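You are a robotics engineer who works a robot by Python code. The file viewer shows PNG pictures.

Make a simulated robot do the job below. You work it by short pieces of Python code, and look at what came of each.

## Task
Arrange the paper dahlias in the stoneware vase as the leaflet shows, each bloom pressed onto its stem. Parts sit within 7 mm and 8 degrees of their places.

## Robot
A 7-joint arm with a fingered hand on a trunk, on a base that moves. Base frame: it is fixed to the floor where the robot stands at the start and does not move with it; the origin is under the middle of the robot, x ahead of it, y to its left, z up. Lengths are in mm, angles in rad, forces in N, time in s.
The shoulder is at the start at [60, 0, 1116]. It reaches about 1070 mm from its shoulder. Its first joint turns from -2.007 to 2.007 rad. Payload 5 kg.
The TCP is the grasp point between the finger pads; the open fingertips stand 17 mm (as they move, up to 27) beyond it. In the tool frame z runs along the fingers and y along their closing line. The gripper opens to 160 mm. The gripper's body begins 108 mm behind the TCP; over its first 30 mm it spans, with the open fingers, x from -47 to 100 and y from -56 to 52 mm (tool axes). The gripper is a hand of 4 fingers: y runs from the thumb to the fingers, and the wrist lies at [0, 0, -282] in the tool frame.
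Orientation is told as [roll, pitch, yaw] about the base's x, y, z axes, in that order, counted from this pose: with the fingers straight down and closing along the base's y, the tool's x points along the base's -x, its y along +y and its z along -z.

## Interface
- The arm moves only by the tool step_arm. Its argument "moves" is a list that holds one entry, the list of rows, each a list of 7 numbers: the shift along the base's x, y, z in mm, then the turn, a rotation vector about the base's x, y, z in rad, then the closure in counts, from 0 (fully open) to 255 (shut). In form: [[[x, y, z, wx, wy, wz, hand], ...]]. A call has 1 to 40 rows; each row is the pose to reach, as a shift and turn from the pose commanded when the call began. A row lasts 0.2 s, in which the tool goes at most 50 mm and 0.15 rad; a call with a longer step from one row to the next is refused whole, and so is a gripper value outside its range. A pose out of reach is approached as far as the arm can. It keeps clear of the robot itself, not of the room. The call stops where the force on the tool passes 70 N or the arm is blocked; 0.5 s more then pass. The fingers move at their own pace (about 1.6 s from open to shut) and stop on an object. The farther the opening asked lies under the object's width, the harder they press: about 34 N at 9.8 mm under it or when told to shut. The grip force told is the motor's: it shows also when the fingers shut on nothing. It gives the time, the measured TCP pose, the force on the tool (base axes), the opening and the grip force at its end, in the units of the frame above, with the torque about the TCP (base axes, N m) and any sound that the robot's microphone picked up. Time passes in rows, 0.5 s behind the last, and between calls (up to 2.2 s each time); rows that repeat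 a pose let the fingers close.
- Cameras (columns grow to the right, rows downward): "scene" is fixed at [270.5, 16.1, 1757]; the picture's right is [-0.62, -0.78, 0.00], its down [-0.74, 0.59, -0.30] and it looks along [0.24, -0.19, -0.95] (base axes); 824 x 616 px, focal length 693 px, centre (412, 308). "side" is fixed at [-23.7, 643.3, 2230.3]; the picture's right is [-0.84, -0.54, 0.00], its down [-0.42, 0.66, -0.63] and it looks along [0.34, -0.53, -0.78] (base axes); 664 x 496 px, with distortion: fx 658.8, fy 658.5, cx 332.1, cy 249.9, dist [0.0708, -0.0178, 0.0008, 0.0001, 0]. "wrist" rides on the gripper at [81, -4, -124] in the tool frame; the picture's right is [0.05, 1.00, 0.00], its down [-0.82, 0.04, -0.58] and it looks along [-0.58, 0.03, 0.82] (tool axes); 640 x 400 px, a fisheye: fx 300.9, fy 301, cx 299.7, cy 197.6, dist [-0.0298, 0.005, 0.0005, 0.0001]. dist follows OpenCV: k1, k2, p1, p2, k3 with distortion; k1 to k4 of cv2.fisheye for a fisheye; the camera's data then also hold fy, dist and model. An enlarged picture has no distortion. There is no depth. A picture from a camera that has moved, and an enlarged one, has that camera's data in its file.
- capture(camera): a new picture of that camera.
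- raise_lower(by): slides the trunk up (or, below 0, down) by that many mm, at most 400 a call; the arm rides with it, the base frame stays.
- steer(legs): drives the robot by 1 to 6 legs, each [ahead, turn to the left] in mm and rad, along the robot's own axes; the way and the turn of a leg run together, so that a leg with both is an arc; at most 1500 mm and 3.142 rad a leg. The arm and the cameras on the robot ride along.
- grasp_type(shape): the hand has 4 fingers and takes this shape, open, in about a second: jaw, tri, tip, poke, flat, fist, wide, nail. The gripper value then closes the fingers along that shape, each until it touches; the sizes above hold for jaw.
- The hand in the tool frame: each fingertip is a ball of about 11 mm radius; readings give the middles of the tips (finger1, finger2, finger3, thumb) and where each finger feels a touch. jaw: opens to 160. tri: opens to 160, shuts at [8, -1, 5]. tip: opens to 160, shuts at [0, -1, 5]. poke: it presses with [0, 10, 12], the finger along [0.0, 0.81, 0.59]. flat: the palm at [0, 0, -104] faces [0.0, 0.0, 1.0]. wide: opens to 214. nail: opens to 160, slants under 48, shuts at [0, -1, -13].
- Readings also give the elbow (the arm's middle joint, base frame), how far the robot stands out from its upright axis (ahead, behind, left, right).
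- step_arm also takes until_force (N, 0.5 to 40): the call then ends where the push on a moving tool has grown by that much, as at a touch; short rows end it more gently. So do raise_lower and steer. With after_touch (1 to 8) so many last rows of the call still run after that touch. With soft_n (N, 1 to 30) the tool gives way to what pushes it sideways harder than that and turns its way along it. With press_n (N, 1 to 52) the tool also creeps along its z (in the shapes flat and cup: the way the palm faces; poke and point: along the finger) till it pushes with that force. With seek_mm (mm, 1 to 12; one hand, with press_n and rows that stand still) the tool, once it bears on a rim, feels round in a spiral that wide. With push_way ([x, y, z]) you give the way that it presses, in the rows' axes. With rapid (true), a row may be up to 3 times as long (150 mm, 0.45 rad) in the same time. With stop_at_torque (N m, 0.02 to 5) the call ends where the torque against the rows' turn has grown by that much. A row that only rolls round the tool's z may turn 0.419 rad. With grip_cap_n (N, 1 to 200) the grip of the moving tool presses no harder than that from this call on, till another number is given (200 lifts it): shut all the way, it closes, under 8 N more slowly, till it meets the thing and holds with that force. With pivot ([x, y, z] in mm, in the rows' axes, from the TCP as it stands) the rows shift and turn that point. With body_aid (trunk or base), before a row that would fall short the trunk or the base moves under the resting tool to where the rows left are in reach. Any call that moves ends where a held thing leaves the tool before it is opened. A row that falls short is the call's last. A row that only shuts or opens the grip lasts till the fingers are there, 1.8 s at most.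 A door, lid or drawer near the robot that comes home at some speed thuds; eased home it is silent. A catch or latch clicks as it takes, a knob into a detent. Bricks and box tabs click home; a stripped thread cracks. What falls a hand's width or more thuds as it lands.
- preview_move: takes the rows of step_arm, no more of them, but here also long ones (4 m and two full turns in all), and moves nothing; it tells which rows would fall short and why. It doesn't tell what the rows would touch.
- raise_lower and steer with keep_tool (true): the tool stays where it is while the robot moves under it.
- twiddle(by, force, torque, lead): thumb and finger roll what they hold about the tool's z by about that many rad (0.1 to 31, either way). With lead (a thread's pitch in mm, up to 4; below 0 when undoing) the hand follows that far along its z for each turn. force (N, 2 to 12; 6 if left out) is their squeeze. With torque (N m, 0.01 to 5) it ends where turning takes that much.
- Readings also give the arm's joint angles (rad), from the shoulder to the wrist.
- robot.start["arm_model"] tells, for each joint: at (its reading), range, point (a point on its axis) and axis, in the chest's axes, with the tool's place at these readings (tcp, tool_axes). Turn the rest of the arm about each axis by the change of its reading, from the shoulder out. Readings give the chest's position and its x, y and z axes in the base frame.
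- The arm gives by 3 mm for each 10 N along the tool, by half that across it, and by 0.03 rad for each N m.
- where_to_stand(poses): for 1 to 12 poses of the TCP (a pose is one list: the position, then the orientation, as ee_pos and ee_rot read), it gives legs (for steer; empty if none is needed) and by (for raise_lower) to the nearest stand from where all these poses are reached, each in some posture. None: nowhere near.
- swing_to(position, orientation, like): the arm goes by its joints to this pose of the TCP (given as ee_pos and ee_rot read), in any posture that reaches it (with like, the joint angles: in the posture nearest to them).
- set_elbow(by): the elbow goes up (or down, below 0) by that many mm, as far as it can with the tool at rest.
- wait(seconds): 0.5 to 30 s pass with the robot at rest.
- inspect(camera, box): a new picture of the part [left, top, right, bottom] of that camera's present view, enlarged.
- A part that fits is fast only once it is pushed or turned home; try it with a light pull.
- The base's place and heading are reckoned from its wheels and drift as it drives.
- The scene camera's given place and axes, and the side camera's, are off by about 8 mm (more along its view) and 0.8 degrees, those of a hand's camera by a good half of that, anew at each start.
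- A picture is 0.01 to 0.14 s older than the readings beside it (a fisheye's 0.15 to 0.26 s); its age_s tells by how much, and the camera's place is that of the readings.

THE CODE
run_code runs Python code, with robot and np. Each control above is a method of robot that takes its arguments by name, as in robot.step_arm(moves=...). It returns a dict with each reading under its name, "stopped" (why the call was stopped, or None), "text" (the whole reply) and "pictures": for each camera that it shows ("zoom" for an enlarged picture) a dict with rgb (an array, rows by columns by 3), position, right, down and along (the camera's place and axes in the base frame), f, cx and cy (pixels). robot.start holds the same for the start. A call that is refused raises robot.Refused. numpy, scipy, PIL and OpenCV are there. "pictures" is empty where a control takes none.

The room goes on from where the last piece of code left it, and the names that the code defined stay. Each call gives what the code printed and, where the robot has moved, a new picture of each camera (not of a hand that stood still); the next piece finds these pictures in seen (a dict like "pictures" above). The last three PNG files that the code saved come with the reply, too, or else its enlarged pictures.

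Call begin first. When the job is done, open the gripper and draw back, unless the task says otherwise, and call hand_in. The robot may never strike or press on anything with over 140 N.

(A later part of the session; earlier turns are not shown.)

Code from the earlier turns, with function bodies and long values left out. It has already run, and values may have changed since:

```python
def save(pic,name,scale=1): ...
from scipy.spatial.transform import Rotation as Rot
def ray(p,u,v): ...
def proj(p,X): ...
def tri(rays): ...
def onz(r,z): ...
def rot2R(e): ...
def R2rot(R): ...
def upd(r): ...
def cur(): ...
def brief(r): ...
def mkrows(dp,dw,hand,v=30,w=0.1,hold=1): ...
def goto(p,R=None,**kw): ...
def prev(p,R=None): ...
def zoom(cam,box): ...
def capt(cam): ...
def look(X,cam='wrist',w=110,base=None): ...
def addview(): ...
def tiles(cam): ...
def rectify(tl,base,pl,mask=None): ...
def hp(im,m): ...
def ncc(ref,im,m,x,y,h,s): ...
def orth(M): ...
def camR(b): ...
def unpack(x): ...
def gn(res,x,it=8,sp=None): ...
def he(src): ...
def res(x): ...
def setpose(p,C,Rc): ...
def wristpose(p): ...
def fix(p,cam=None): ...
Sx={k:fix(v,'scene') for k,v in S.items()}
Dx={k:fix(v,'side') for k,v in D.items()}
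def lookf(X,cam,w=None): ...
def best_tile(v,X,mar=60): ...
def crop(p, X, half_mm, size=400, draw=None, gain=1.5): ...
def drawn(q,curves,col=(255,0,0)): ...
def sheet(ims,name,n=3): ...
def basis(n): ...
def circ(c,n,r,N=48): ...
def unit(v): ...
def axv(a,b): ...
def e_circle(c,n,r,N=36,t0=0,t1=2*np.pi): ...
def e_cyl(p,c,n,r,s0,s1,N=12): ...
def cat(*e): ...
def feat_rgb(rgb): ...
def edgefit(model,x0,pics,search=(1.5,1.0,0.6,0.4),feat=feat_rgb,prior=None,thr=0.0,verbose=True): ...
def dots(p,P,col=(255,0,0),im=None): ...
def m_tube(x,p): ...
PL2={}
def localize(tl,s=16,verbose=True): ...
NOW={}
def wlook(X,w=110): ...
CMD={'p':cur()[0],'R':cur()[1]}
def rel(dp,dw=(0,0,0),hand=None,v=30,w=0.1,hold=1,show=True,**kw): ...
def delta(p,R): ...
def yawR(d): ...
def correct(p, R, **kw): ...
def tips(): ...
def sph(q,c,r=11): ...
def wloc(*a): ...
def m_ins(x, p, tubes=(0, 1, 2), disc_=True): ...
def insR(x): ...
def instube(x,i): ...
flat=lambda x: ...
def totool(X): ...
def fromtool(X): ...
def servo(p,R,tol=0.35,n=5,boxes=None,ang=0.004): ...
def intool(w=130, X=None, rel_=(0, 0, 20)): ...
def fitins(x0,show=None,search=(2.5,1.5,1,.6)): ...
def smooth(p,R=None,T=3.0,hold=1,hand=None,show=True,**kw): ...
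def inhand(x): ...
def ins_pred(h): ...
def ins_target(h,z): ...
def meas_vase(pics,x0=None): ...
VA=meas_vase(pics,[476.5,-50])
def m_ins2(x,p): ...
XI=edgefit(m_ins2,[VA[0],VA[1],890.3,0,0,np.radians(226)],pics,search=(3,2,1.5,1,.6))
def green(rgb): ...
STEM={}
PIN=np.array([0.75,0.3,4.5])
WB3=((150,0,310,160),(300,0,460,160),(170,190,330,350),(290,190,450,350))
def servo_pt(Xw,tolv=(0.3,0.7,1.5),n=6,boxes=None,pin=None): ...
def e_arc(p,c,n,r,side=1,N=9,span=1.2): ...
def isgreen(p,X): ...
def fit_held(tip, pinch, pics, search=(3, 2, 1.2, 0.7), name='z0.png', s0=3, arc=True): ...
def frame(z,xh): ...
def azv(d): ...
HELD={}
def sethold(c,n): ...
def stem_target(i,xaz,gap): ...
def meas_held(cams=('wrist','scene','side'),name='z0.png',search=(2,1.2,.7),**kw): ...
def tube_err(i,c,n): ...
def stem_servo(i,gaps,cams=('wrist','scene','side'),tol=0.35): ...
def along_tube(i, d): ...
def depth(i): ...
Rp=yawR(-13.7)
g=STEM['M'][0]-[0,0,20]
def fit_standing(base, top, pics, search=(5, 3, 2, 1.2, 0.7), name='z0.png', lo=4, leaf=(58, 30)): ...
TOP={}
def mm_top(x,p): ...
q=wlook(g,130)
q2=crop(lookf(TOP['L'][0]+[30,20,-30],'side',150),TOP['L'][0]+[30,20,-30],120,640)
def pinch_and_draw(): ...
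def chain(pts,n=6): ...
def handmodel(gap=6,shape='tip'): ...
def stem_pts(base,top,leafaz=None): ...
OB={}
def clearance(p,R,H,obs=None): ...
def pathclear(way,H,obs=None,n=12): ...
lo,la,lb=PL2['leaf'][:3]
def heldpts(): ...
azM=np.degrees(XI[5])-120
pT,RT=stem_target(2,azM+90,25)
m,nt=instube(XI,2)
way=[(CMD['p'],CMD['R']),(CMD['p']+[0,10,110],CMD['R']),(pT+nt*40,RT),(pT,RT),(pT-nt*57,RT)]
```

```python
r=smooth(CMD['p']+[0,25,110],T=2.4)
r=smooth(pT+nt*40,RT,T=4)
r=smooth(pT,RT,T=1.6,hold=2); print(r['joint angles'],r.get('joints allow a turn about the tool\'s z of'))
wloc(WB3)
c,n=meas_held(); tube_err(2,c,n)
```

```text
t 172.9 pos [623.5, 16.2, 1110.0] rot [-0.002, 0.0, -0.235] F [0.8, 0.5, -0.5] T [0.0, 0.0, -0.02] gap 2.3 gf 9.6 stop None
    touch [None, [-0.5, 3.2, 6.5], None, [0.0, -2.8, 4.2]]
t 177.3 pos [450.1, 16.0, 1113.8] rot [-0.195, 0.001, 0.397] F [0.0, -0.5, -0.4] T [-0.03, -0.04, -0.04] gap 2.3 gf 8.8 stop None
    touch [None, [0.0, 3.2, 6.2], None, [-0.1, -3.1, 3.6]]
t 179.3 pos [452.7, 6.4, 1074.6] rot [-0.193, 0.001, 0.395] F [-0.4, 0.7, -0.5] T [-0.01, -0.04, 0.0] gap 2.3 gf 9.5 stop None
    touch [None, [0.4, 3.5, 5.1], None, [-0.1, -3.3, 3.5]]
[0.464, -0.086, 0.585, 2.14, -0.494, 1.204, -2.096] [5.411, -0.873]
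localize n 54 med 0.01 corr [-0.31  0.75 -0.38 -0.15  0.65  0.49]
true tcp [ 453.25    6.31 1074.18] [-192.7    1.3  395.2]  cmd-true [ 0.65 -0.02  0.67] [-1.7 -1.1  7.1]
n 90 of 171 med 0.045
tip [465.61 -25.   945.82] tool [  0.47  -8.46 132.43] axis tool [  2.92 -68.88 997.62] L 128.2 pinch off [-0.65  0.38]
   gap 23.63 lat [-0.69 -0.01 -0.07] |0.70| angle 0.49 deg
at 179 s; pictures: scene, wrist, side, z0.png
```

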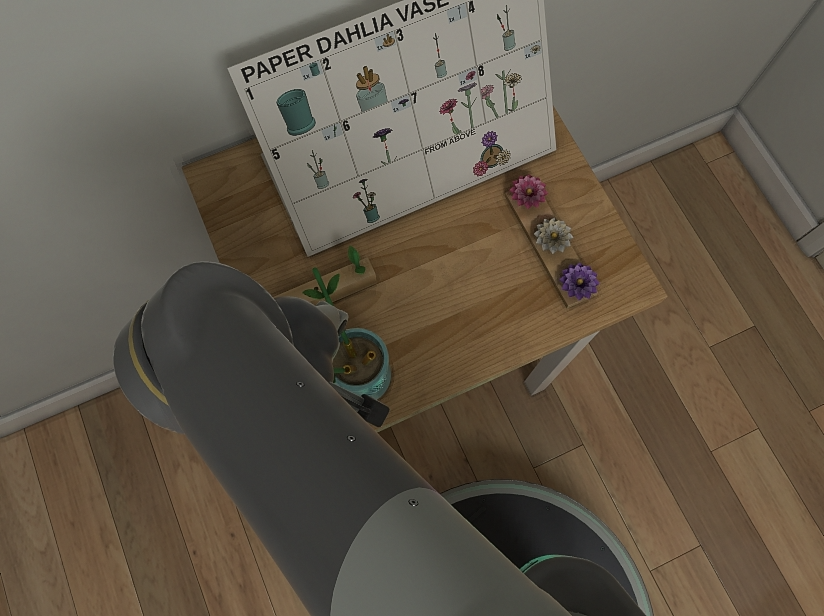

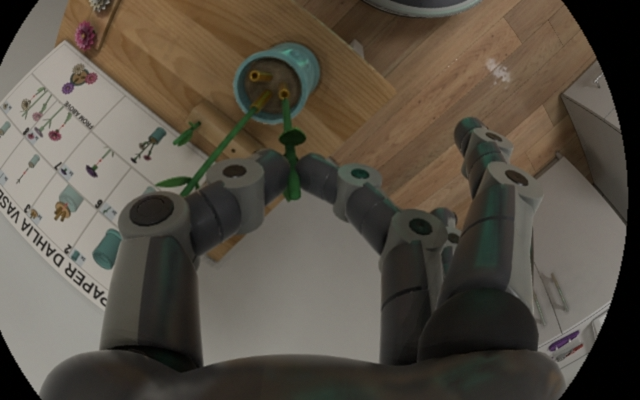

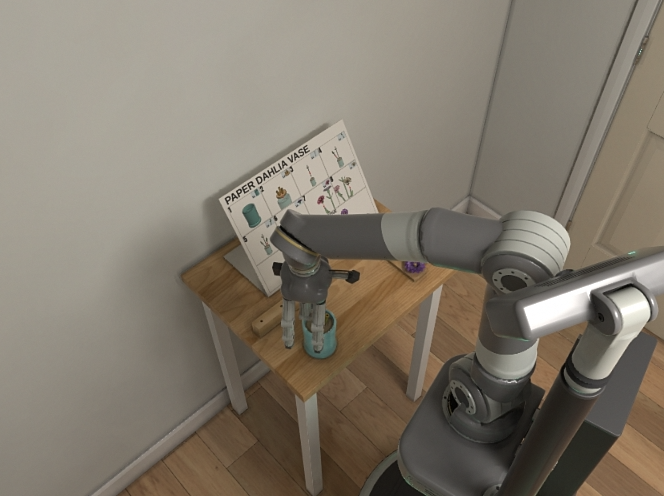

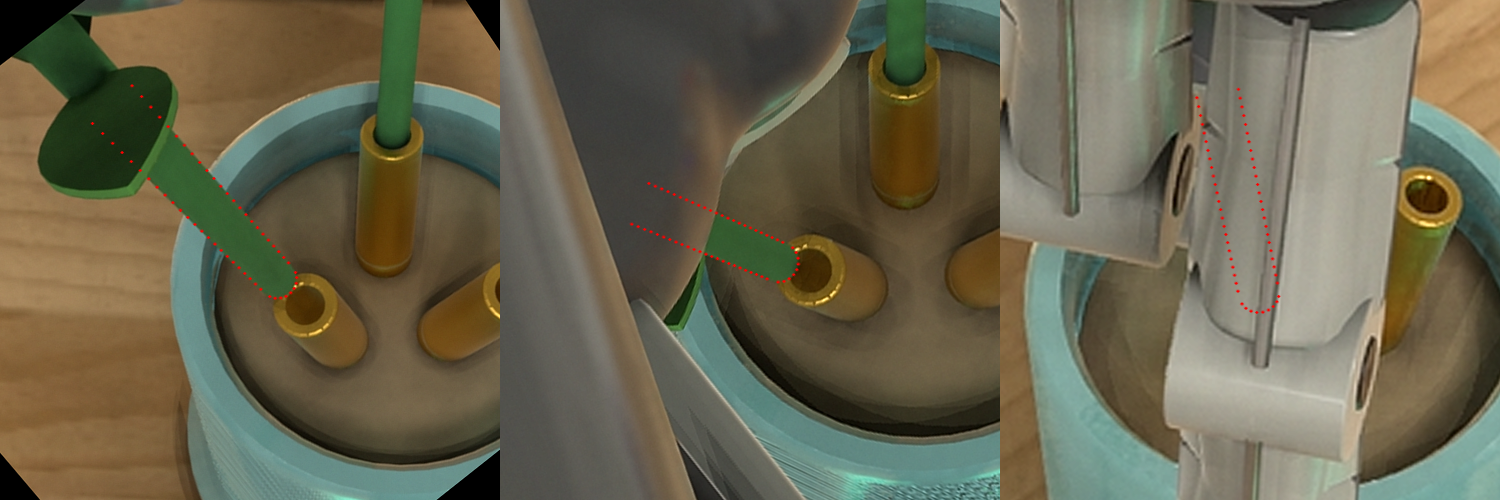

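```python
def refit_insert(pics,tubes=(0,1,2)):
    global XI
    x=edgefit(lambda x,p:m_ins(x,p,tubes,False),XI,pics,search=(1.5,1,.6),prior=lambda x:np.array([(x[2]-890.3)*3,x[3]*300,x[4]*300]))
    print('insert',x[:3],np.degrees(x[3:]),'shift',x[:3]-XI[:3]); XI=x
refit_insert([wlook(XI[:3]+[0,0,20],90),lookf(XI[:3]+[0,0,20],'scene')])
ok=stem_servo(2,[10,5,4.5,4.5],cams=('wrist','scene'),tol=0.5); print(ok)
```

```text
n 230 of 240 med 0.085
insert [476.61 -49.34 890.3 ] [ -0.    -0.01 233.09] shift [-0.17 -0.14  0.  ]
n 86 of 114 med 0.047
tip [465.54 -24.95 946.06] tool [  0.52  -8.43 132.18] axis tool [ -1.57 -67.86 997.69] L 128.0 pinch off [-0.03  0.26]
   gap 23.90 lat [-0.67  0.04 -0.08] |0.68| angle 0.12 deg
localize n 49 med 0.011 corr [ 0.55  0.27  0.15 -0.15 -0.08  0.04]
true tcp [ 455.87    3.   1060.84] [-192.4    1.8  395.4]  cmd-true [-0.54 -0.03 -0.01] [-0.  -0.6 -0.2]
n 85 of 114 med 0.043
tip [467.86 -28.09 933.65] tool [  0.67  -8.37 131.21] axis tool [ -2.48 -67.39 997.72] L 127.0 pinch off [0.24 0.19]
   gap 10.93 lat [ 0.33 -0.02  0.04] |0.33| angle 0.13 deg
localize n 47 med 0.009 corr [-0.04  0.68 -0.24 -0.8  -0.35  0.63]
true tcp [ 455.91    3.19 1055.61] [-192.7    1.5  395.9]  cmd-true [ 0.23 -1.58 -0.54] [ 0.1  0.4 -0.5]
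n 86 of 114 med 0.048
tip [468.15 -27.97 927.89] tool [  0.54  -8.4  131.77] axis tool [ -3.98 -67.24 997.73] L 127.6 pinch off [0.3  0.18]
   gap 5.36 lat [ 0.05  1.42 -0.35] |1.46| angle 0.11 deg
localize n 48 med 0.007 corr [0.84 1.34 0.04 0.68 1.6  0.32]
true tcp [ 456.18    1.74 1054.52] [-192.5    1.   395.6]  cmd-true [-0.23 -0.18  0.61] [-0.4  0.4  0.4]
n 78 of 114 med 0.043
tip [467.78 -29.23 928.66] tool [  1.11  -8.36 129.85] axis tool [  3.22 -68.21 997.67] L 125.6 pinch off [-0.05  0.21]
   gap 5.85 lat [-0.27  0.05 -0.04] |0.28| angle 0.36 deg
True
at 182 s; pictures: scene, wrist, side, z0.png
```

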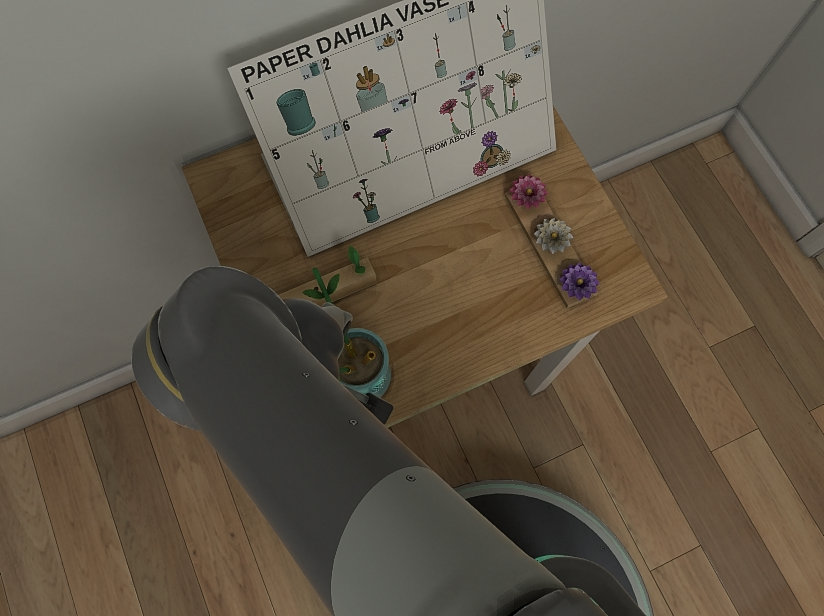

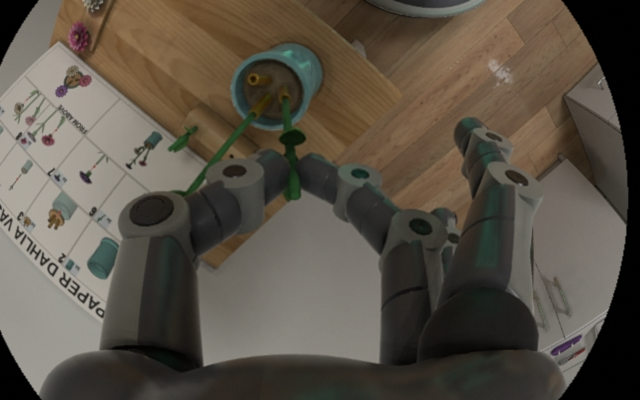

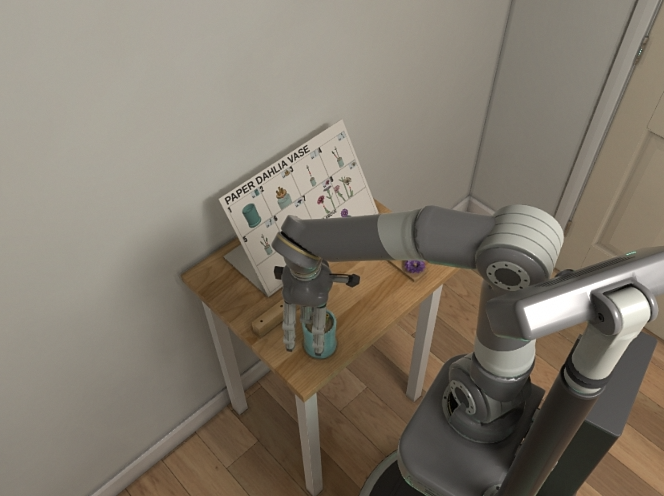

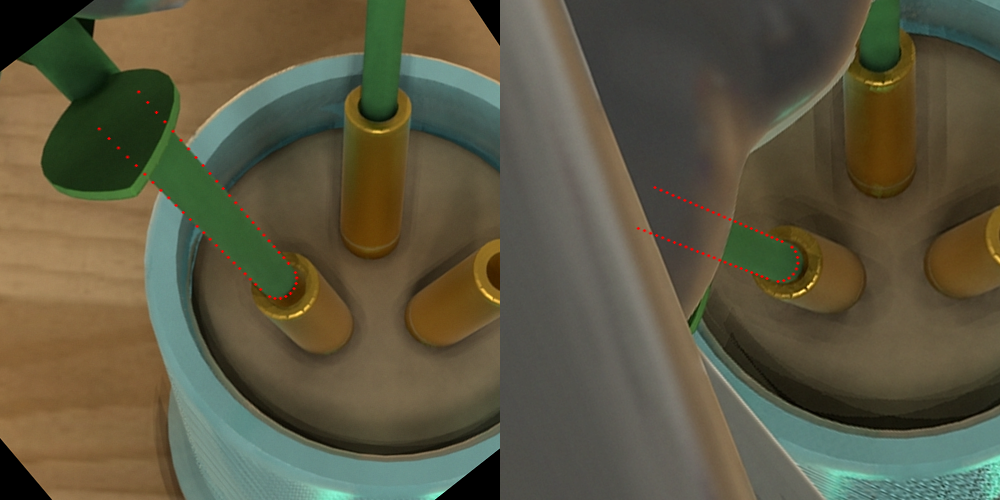

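```python
HELD.update(tip=np.array([0.6,-8.4,132.0]),ax=unit([-0.002,-0.0675,0.9977]))
m,nt=instube(XI,2); tube_err(2,fromtool(HELD['tip']),-NOW['R']@HELD['ax'])
r=rel(-11*nt,v=1,hold=1,until_force=3)
wloc(WB3); print('depth',depth(2))
if not r['stopped']:
    r=rel(along_tube(2,30),v=1.5,hold=1,until_force=4)
    wloc(WB3); print('depth',depth(2))
pp=[wlook(m+nt*25,120),lookf(m+nt*20,'scene')]
sheet([drawn(q,[np.array([m,fromtool([.75,0,4.5])]),circ(m,nt,5.4)]) for q in [pp[0],crop(pp[1],m+nt*10,50,640)]],'z0.png',2)
```

```text
gap 3.70 lat [ 0.15  0.34 -0.07] |0.38| angle 0.11 deg
t 184.8 pos [458.1, -4.2, 1044.9] rot [-0.193, 0.003, 0.395] F [0.2, 0.4, -0.3] T [0.05, -0.03, 0.03] gap 2.3 gf 9.1 stop None
    touch [None, [-0.3, 3.6, 6.4], None, [0.2, -3.5, 3.7]]
localize n 47 med 0.01 corr [-1.37  2.18 -0.34  0.07  0.   -0.18]
true tcp [ 456.77   -2.13 1044.88] [-192.2    1.4  395.5]  cmd-true [ 0.53  1.26 -0.98] [-0.1 -0.5  0.1]
depth 6.592103005574361
t 189.4 pos [460.1, -7.0, 1019.4] rot [-0.195, 0.001, 0.397] F [-0.7, 0.0, 2.6] T [-0.01, 0.04, 0.01] gap 2.5 gf 9.1 stop stopped in row 21: the force on the tool changed by as much as was asked; the commanded pose now lies on the row's line, as far along as the tool got
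    touch [None, [0.5, 3.0, 6.3], None, [-0.1, -3.6, 3.7]]
localize n 45 med 0.009 corr [ 0.88  1.76  0.12  0.29 -0.06  1.56]
true tcp [ 460.22   -6.41 1019.96] [-193.2    0.7  395.7]  cmd-true [-0.12 -0.59 -0.56] [-1.8 -0.4  1.3]
depth 32.025166183446814
at 189 s; pictures: scene, wrist, side, z0.png
```

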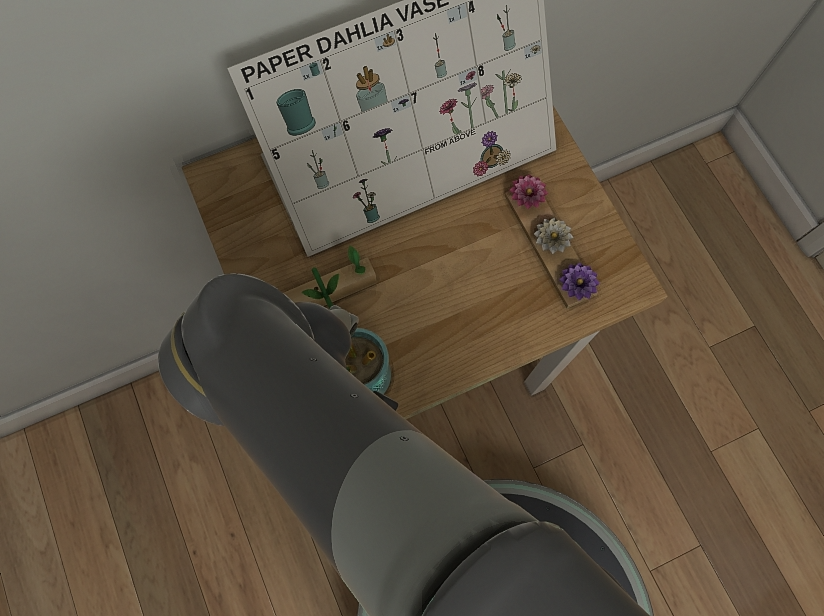

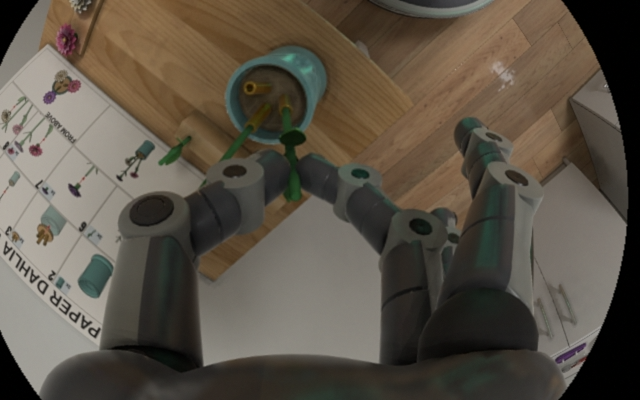

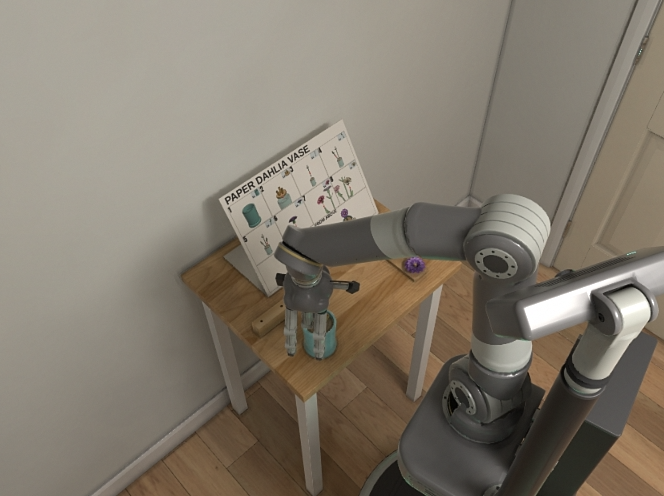

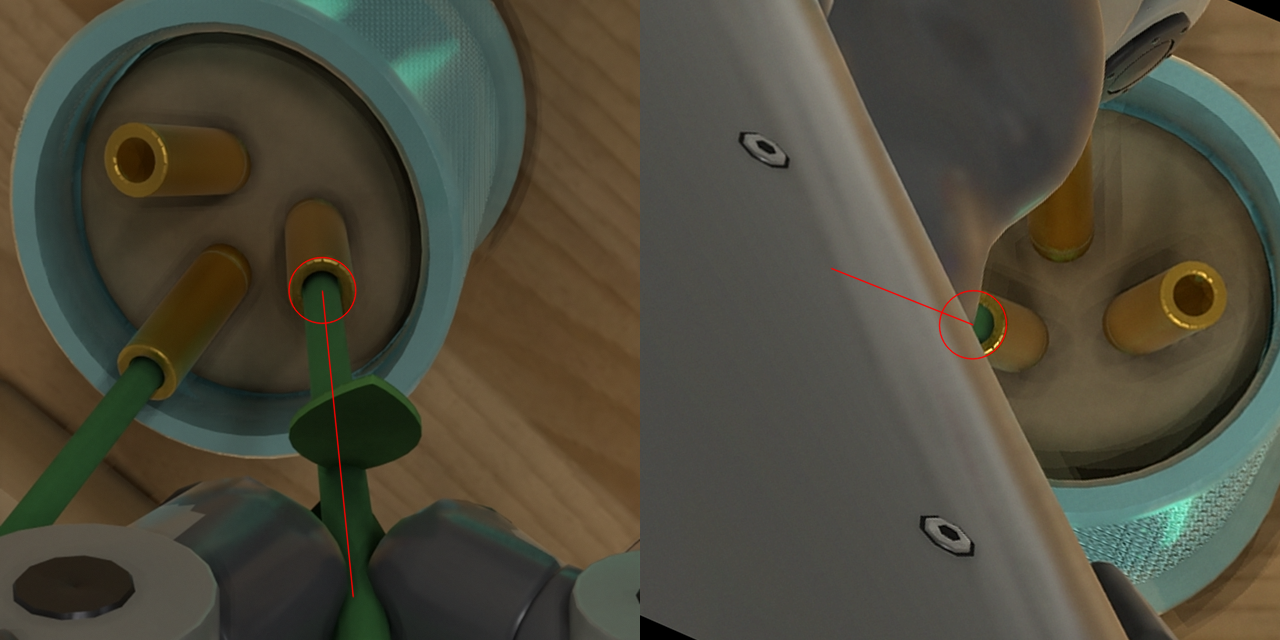

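```python
r=rel(-2.5*nt,v=0.7,hold=2,until_force=7); print(r.get('mean force'))
r=rel(2.0*nt,hand=217,hold=2,v=2)
r=rel(60*nt,v=8,hold=1)
r=rel([0,0,60],v=20,hold=1)
OB['M']=stem_pts(m,m+118*unit(nt+0.028*azv(azM)))
Rp=yawR(-193.7); g=STEM['S'][0]-[0,0,18]; pG=g-Rp@PIN
way=[(CMD['p'],CMD['R']),([520,-130,1140],yawR(-85)),([pG[0],pG[1],1130],Rp),(pG,Rp)]
pathclear(way,handmodel(25))
```

```text
t 190.8 pos [460.6, -7.9, 1020.3] rot [-0.195, 0.001, 0.397] F [-0.4, 1.1, 5.1] T [0.01, 0.03, 0.03] gap 2.3 gf 9.3 stop None
    touch [None, [-0.2, 3.6, 6.0], None, [-0.5, -2.3, 3.8]]
[-0.69, 1.42, 5.74]
t 191.9 pos [459.7, -6.9, 1020.8] rot [-0.193, 0.003, 0.395] F [0.1, 0.5, 0.1] T [0.02, -0.02, 0.02] gap 21.2 gf 0.0 stop None
t 194.2 pos [453.6, 6.3, 1077.0] rot [-0.193, 0.001, 0.395] F [0.0, 0.1, -0.7] T [0.0, 0.02, 0.01] gap 23.7 gf 0.0 stop None
t 195.3 pos [452.2, 7.4, 1138.7] rot [-0.193, 0.001, 0.397] F [0.6, -0.4, -1.0] T [0.01, -0.02, -0.02] gap 23.8 gf 0.0 stop None
{(0, 'L'): 50, (2, 'L'): 19, (2, 'leaflet'): 60}
at 195 s; pictures: scene, wrist, side
```

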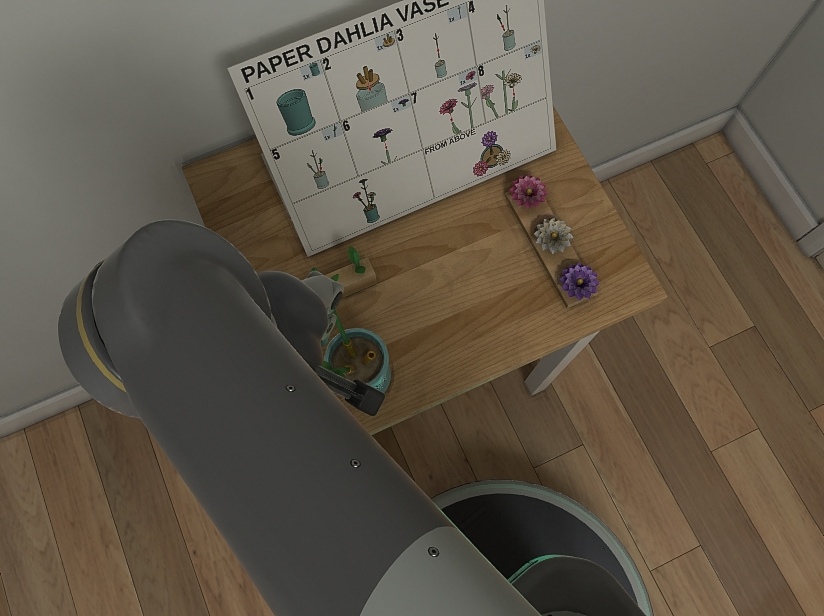

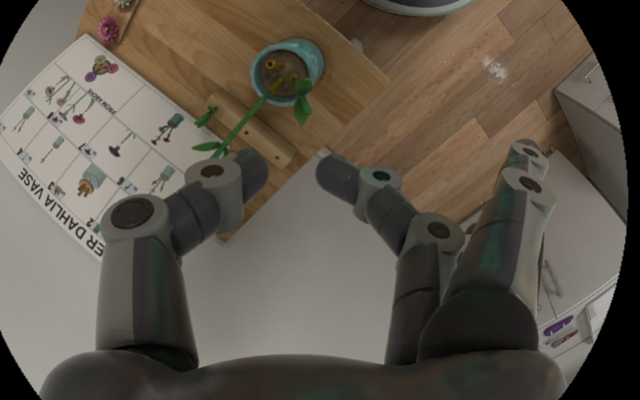

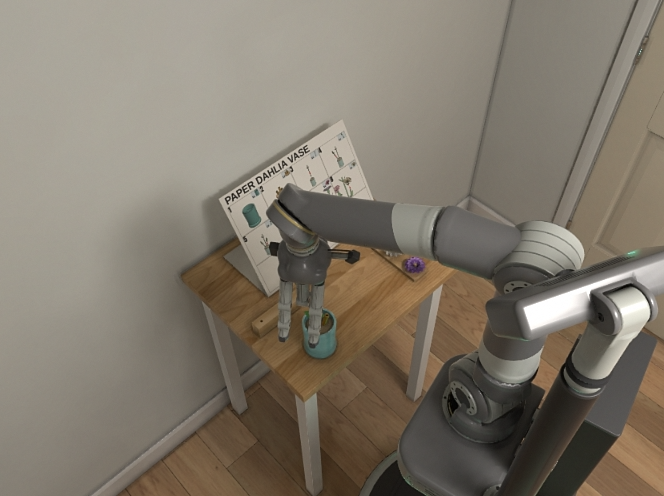

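```python
r=smooth([520,-130,1145],yawR(-85),T=3,hand=222)
r=smooth([pG[0],pG[1],1110],Rp,T=3); print(r['joint angles'])
r=smooth(pG+[0,0,50],Rp,T=2.6,hold=2)
wloc(WB3)
# recheck the short stem's top with the wrist and side cameras
top=STEM['S'][0]
pp=[wlook(top-[0,0,15],100),lookf(top-[0,0,20],'side')]
sheet([drawn(q,[np.array([top,top-[0,0,70]]),circ(top-[0,0,1],[0,0,1],2.93)]) for q in [crop(t,top-[0,0,25],40,600) for t in pp]],'z0.png',2)
```

```text
t 199.9 pos [519.0, -129.4, 1144.9] rot [-0.001, -0.002, -1.484] F [-0.9, -0.3, -0.5] T [0.01, -0.05, 0.02] gap 21.8 gf 0.0 stop None
t 204.5 pos [591.1, -135.5, 1110.2] rot [-0.002, -0.005, 2.906] F [0.2, -0.2, -0.3] T [0.0, 0.0, 0.01] gap 21.8 gf 0.0 stop None
[0.375, 0.332, 0.159, 1.543, -0.496, 1.517, 1.155]
t 207.6 pos [592.4, -135.8, 947.5] rot [-0.002, -0.005, 2.908] F [-0.1, -0.2, -0.5] T [0.01, -0.04, 0.01] gap 21.8 gf 0.2 stop None
localize n 37 med 0.01 corr [-1.58  0.31 -0.21  0.57  0.96  1.59]
true tcp [ 590.   -135.54  947.11] [   1.4   -4.3 2907.9]  cmd-true [1.8  0.8  0.59] [ 0.4 -4.5 -5.4]
at 208 s; pictures: scene, wrist, side, z0.png
```

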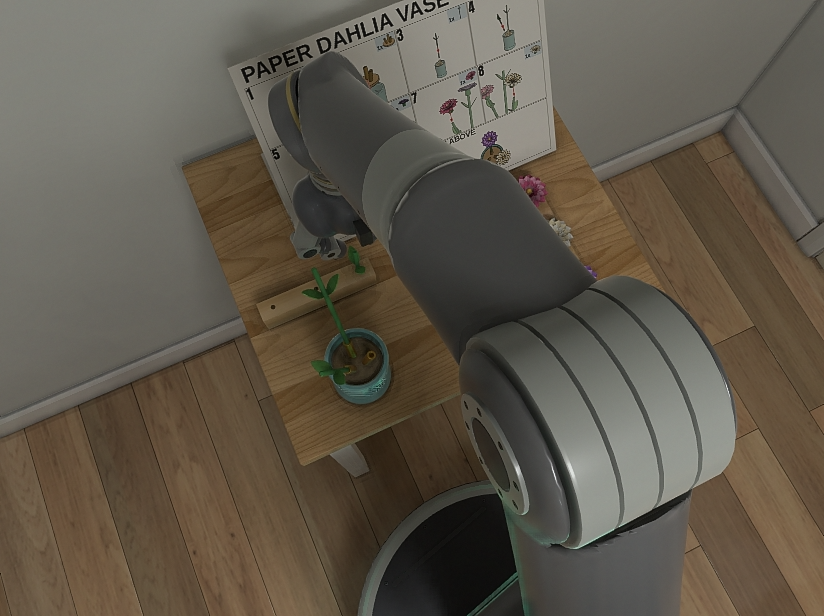

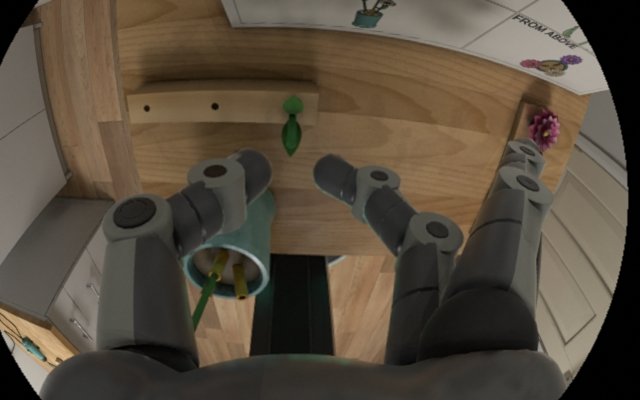

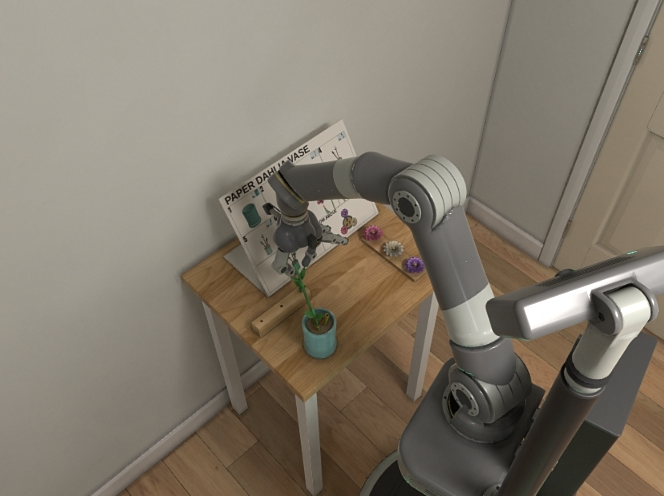

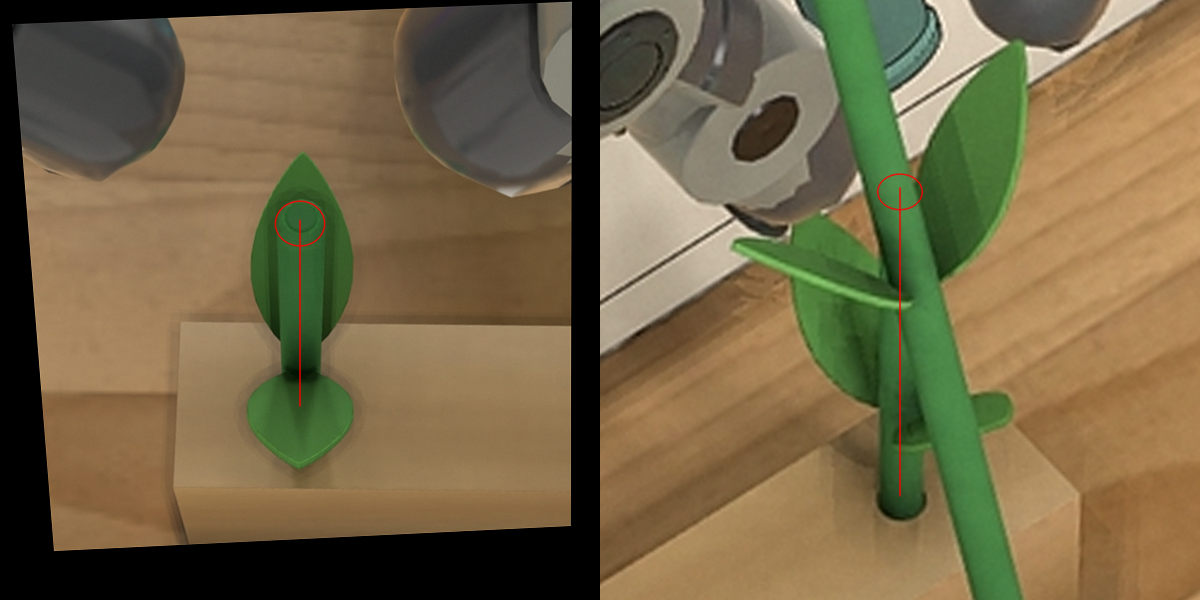

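```python
xs=edgefit(lambda x,p:e_cyl(p,[x[0],x[1],911],[0,0,1],2.93,-35,-3,20),top[:2],[pp[0],Dx[0],Sx[0]],search=(1.2,.7),feat=green); print(xs)
g=np.array([xs[0],xs[1],911-18.]); pG=g-Rp@PIN
r=smooth(pG,Rp,T=1.8,hold=2)
ok=servo_pt(g,n=8)
if ok and pinch_and_draw():
    wloc(WB3)
    HELD.update(tip=np.array([0.8,-5.3,95.5]),ax=unit([0,-0.058,1]))
    c,n=meas_held(search=(4,2.5,1.2,.7))
```

```text
n 115 of 120 med 0.046
[ 592.14 -135.  ]
t 209.9 pos [593.6, -135.4, 898.4] rot [-0.001, 0.003, 2.902] F [0.1, 0.1, -0.5] T [0.01, 0.02, 0.0] gap 21.8 gf 0.1 stop None
localize n 31 med 0.014 corr [-1.36  0.67 -0.53 -0.18  0.89  1.44]
true tcp [ 591.46 -134.99  897.77] [  -0.1    2.9 2902.6]  cmd-true [ 0.02  0.46 -0.27] [ 0.6  2.8 -0.2]
   err(tool) [-0.1  -0.45  0.27]
t 212.8 pos [593.5, -135.5, 898.5] rot [-0.001, 0.003, 2.902] F [-0.3, -0.4, 0.0] T [-0.01, 0.03, -0.03] gap 3.2 gf 6.1 stop None
    touch [None, [0.0, 3.0, 6.0], None, [0.8, -3.3, 3.6]]
t 213.7 pos [593.5, -135.6, 898.6] rot [-0.001, 0.003, 2.902] F [-0.1, -0.1, -0.3] T [-0.01, -0.03, -0.02] gap 1.9 gf 9.2 stop None
    touch [None, [0.1, 2.9, 6.1], None, [0.2, -4.0, 3.7]]
t 215.7 pos [593.4, -135.1, 918.3] rot [0.0, 0.003, 2.902] F [-0.2, 1.1, 0.6] T [-0.01, -0.01, -0.05] gap 1.9 gf 9.3 stop None
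    touch [None, [-0.9, 3.0, 6.1], None, [0.0, -2.9, 4.3]]
t 218.7 pos [592.3, -134.3, 961.7] rot [-0.001, 0.003, 2.902] F [-0.4, -0.5, -0.9] T [0.02, -0.05, -0.03] gap 2.1 gf 9.7 stop None
    touch [None, [-0.9, 2.8, 6.5], None, [0.0, -3.9, 4.1]]
localize n 33 med 0.012 corr [-1.02  0.44  0.49  1.88  1.52  1.18]
true tcp [ 591.1  -134.56  962.31] [   0.2    4.8 2903.1]  cmd-true [ 0.37 -0.43  0.45] [ 0.7  1.8 -0.5]
n 123 of 171 med 0.025
tip [ 592.96 -129.43  867.49] tool [ 0.14 -5.44 94.83] axis tool [ -4.33 -55.51 998.45] L 90.5 pinch off [-0.22 -0.42]
at 219 s; pictures: scene, wrist, side, z0.png
```

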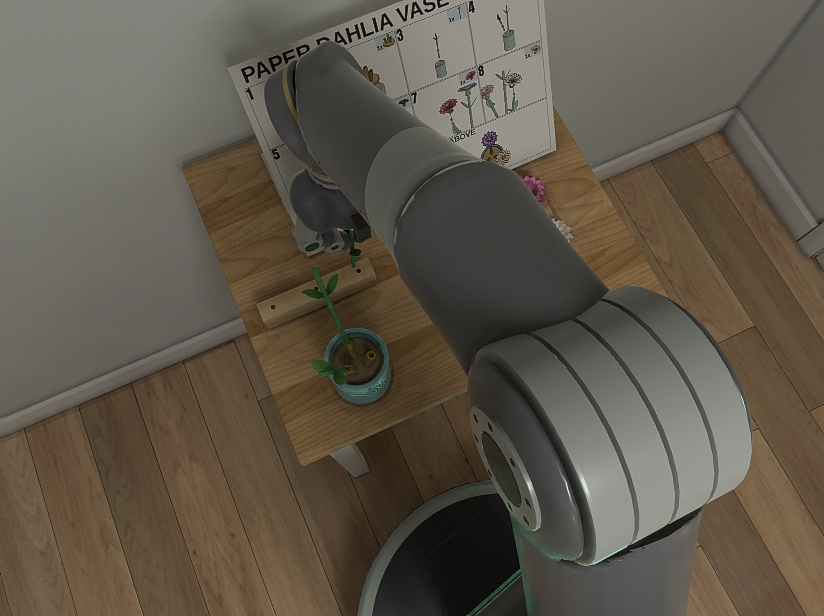

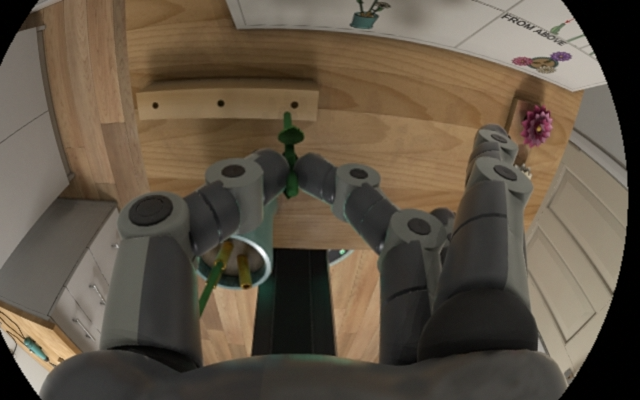

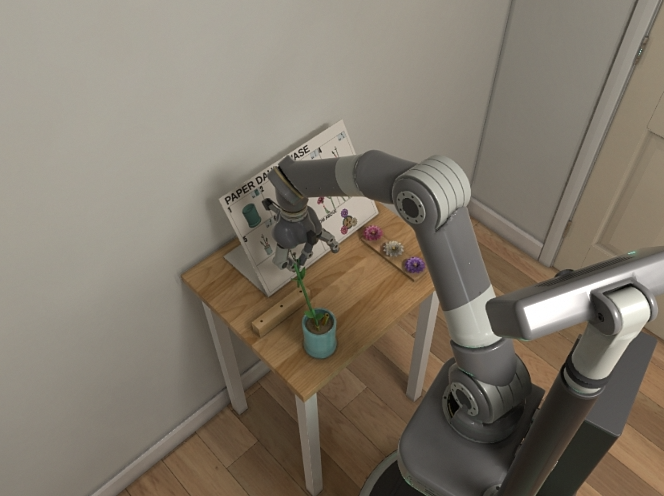

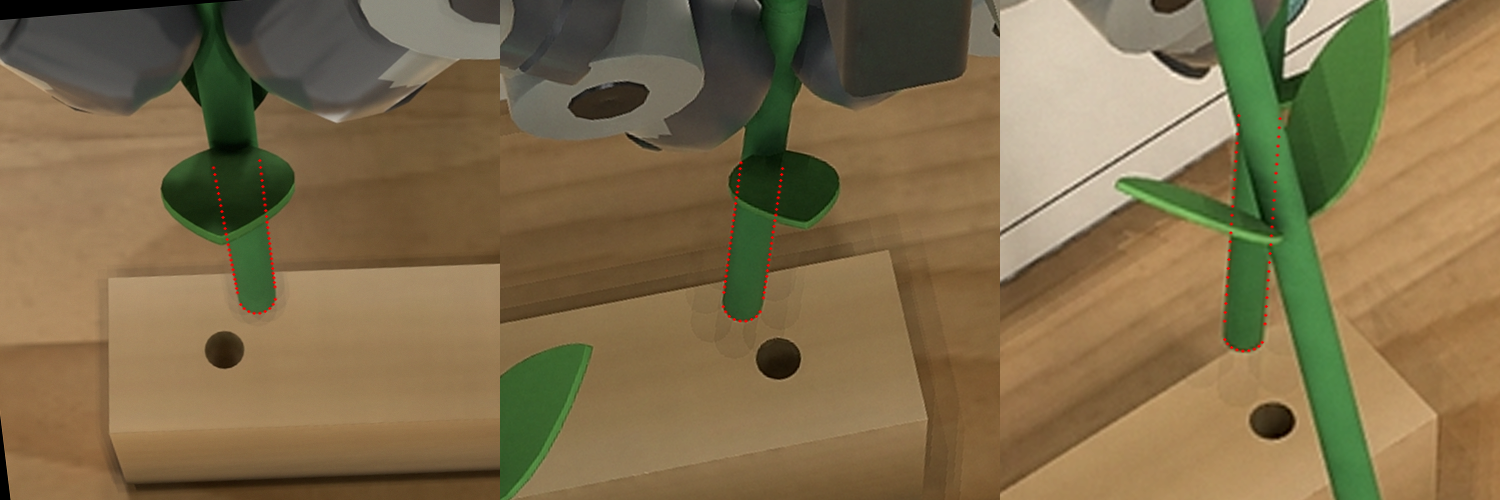

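```python
azS=np.degrees(XI[5]); pT,RT=stem_target(0,azS+90,25); m,nt=instube(XI,0); print(pT,np.degrees(R2rot(RT)))
way=[(CMD['p'],CMD['R']),(np.array([575,-190,1060.]),CMD['R']),(np.array([440,-170,1070.]),RT),(pT+nt*25,RT),(pT,RT),(pT-nt*57,RT)]
pathclear(way,np.vstack([handmodel(25),heldpts()]))
prev(pT,RT)
for (p_,R_),T in zip(way[1:5],(2.6,3,2.2,1.2)):
    r=smooth(p_,R_,T=T)
    if r['stopped']: break
wloc(WB3)
refit_insert([wlook(XI[:3]+[0,0,20],100),lookf(XI[:3]+[0,0,20],'side')])
c,n=meas_held(); tube_err(0,c,n)
```

```text
[ 445.22  -90.22 1038.89] [-11.83   0.24 143.02]
{(0, 'L'): 37, (1, 'L'): 57, (2, 'L'): 51, (2, 'M'): 51, (3, 'L'): 40, (3, 'vase'): 42, (3, 'M'): 40, (4, 'L'): 26, (4, 'vase'): 16, (4, 'M'): 23}
every row is in reach
fingertips at the last pose, as now bent (base frame): [[408.0, -191.0, 1018.0], [441.0, -98.0, 1032.0], [367.0, -145.0, 1016.0], [456.0, -79.0, 1039.0]]
t 221.8 pos [577.5, -190.9, 1061.1] rot [-0.001, 0.003, 2.902] F [0.4, -0.4, -0.5] T [0.04, 0.01, 0.0] gap 2.1 gf 9.0 stop None
    touch [None, [-0.1, 3.3, 5.9], None, [0.0, -3.4, 3.9]]
t 225.4 pos [440.5, -168.6, 1070.0] rot [-0.209, -0.001, 2.496] F [0.7, 0.3, 0.1] T [-0.05, -0.03, 0.0] gap 2.1 gf 8.3 stop None
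    touch [None, [-1.1, 3.3, 6.6], None, [0.0, -3.7, 3.6]]
t 228.1 pos [442.5, -96.0, 1063.9] rot [-0.208, -0.001, 2.496] F [-0.5, -0.5, 0.1] T [-0.01, 0.01, 0.02] gap 2.1 gf 9.2 stop None
    touch [None, [-1.1, 3.1, 6.3], None, [0.2, -2.3, 4.3]]
t 229.8 pos [445.5, -88.7, 1041.6] rot [-0.208, -0.001, 2.496] F [0.0, -0.6, -0.1] T [0.01, -0.01, 0.02] gap 2.1 gf 9.1 stop None
    touch [None, [-0.9, 3.0, 5.9], None, [-0.1, -3.1, 4.6]]
localize n 39 med 0.007 corr [-0.46  0.01 -1.19  1.55  0.54 -0.27]
true tcp [ 445.51  -88.5  1039.92] [-207.     0.  2497.2]  cmd-true [-0.3  -1.72 -1.02] [-3.  -2.9 -1. ]
n 200 of 240 med 0.119
insert [476.51 -49.42 890.54] [  0.     0.   232.93] shift [-0.09 -0.08  0.24]
n 142 of 171 med 0.062
tip [462.46 -66.3  949.28] tool [ 0.2  -8.7  94.44] axis tool [ -4.15 -95.1  995.46] L 90.4 pinch off [-0.17 -0.11]
   gap 25.53 lat [2.16 4.59 1.33] |5.24| angle 2.34 deg
at 230 s; pictures: scene, wrist, side, z0.png
```

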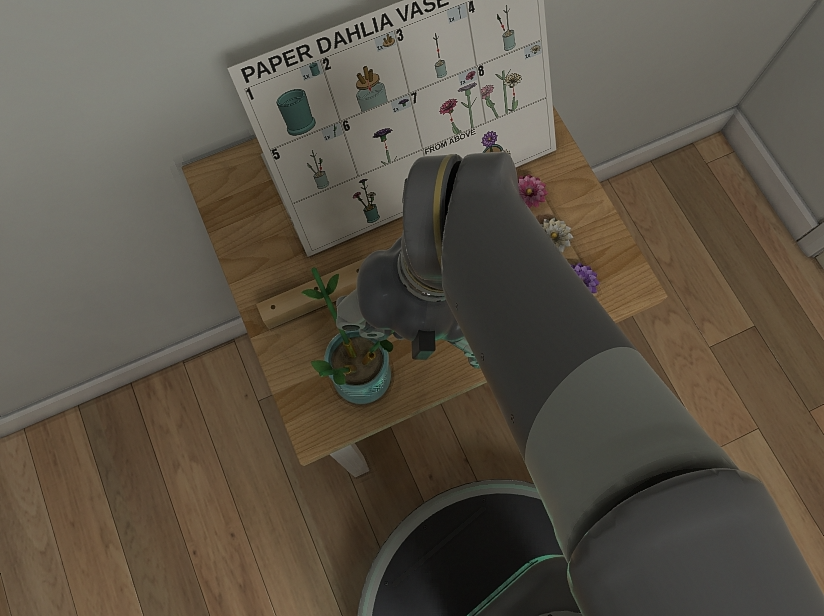

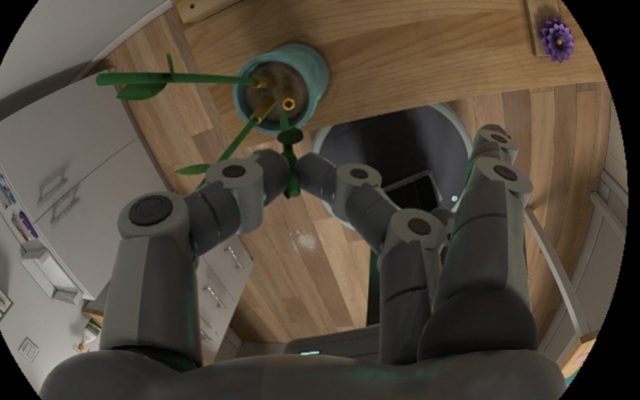

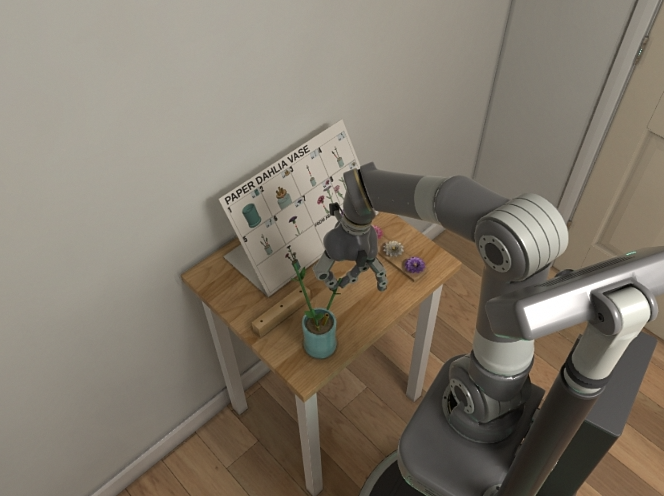

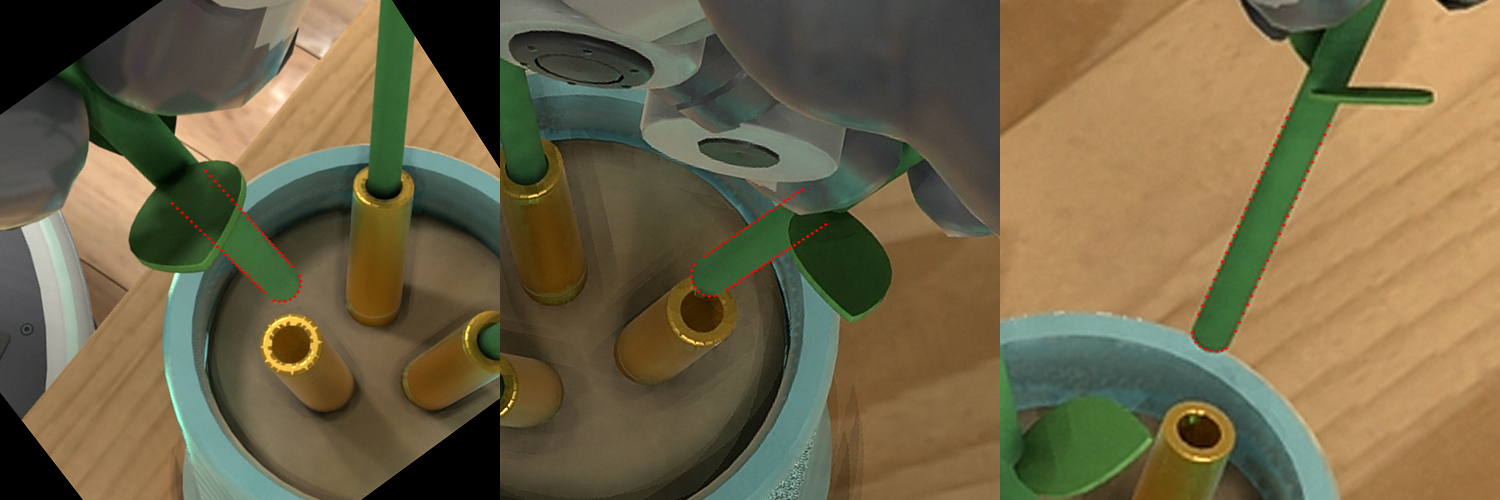

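```python
pT,RT=stem_target(0,azS+90,18)
r=smooth(pT,RT,T=1.4,hold=2); wloc(WB3)
ok=stem_servo(0,[9,4.5,4.5,4.5,4.5],tol=0.5); print(ok)
```

```text
t 231.7 pos [448.6, -90.5, 1033.6] rot [-0.175, 0.004, 2.496] F [0.0, -1.2, -0.2] T [0.02, 0.01, -0.03] gap 2.1 gf 9.2 stop None
    touch [None, [-1.7, 3.3, 6.8], None, [-0.3, -2.9, 4.5]]
localize n 40 med 0.006 corr [-0.87  1.36 -0.68  1.45  2.21  1.02]
true tcp [ 447.05  -88.15 1032.16] [-172.7    3.6 2496.3]  cmd-true [-0.67 -0.15  0.21] [-5.6  2.8 -0.2]
n 139 of 171 med 0.066
tip [462.44 -68.72 940.63] tool [ 0.28 -8.69 94.43] axis tool [ -1.48 -93.69 995.6 ] L 90.3 pinch off [-0.34 -0.23]
   gap 17.68 lat [0.92 0.55 0.27] |1.11| angle 0.29 deg
localize n 39 med 0.006 corr [-0.5   0.39  0.02 -0.03  2.    0.65]
true tcp [ 446.69  -87.81 1023.72] [-172.3    3.6 2496.5]  cmd-true [ 0.79  0.9  -0.21] [ 0.3 -0.2 -0.2]
n 138 of 171 med 0.057
tip [461.93 -68.19 931.72] tool [ 0.05 -8.7  94.9 ] axis tool [ -5.76 -95.82 995.38] L 90.8 pinch off [-0.18  0.  ]
   gap 9.04 lat [-0.93 -0.7  -0.3 ] |1.21| angle 0.41 deg
localize n 39 med 0.007 corr [-0.97 -0.24 -0.58  1.25  1.47  1.78]
true tcp [ 448.12  -86.15 1019.58] [-172.2    4.5 2496.1]  cmd-true [ 0.2  -0.02  0.06] [0.6 0.6 0.4]
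n 139 of 171 med 0.05
tip [463.47 -66.64 927.61] tool [ 0.11 -8.69 94.86] axis tool [ -6.1  -94.68 995.49] L 90.8 pinch off [-0.09 -0.1 ]
   gap 4.51 lat [-0.1  -0.09 -0.04] |0.14| angle 0.33 deg
True
at 234 s; pictures: scene, wrist, side, z0.png
```

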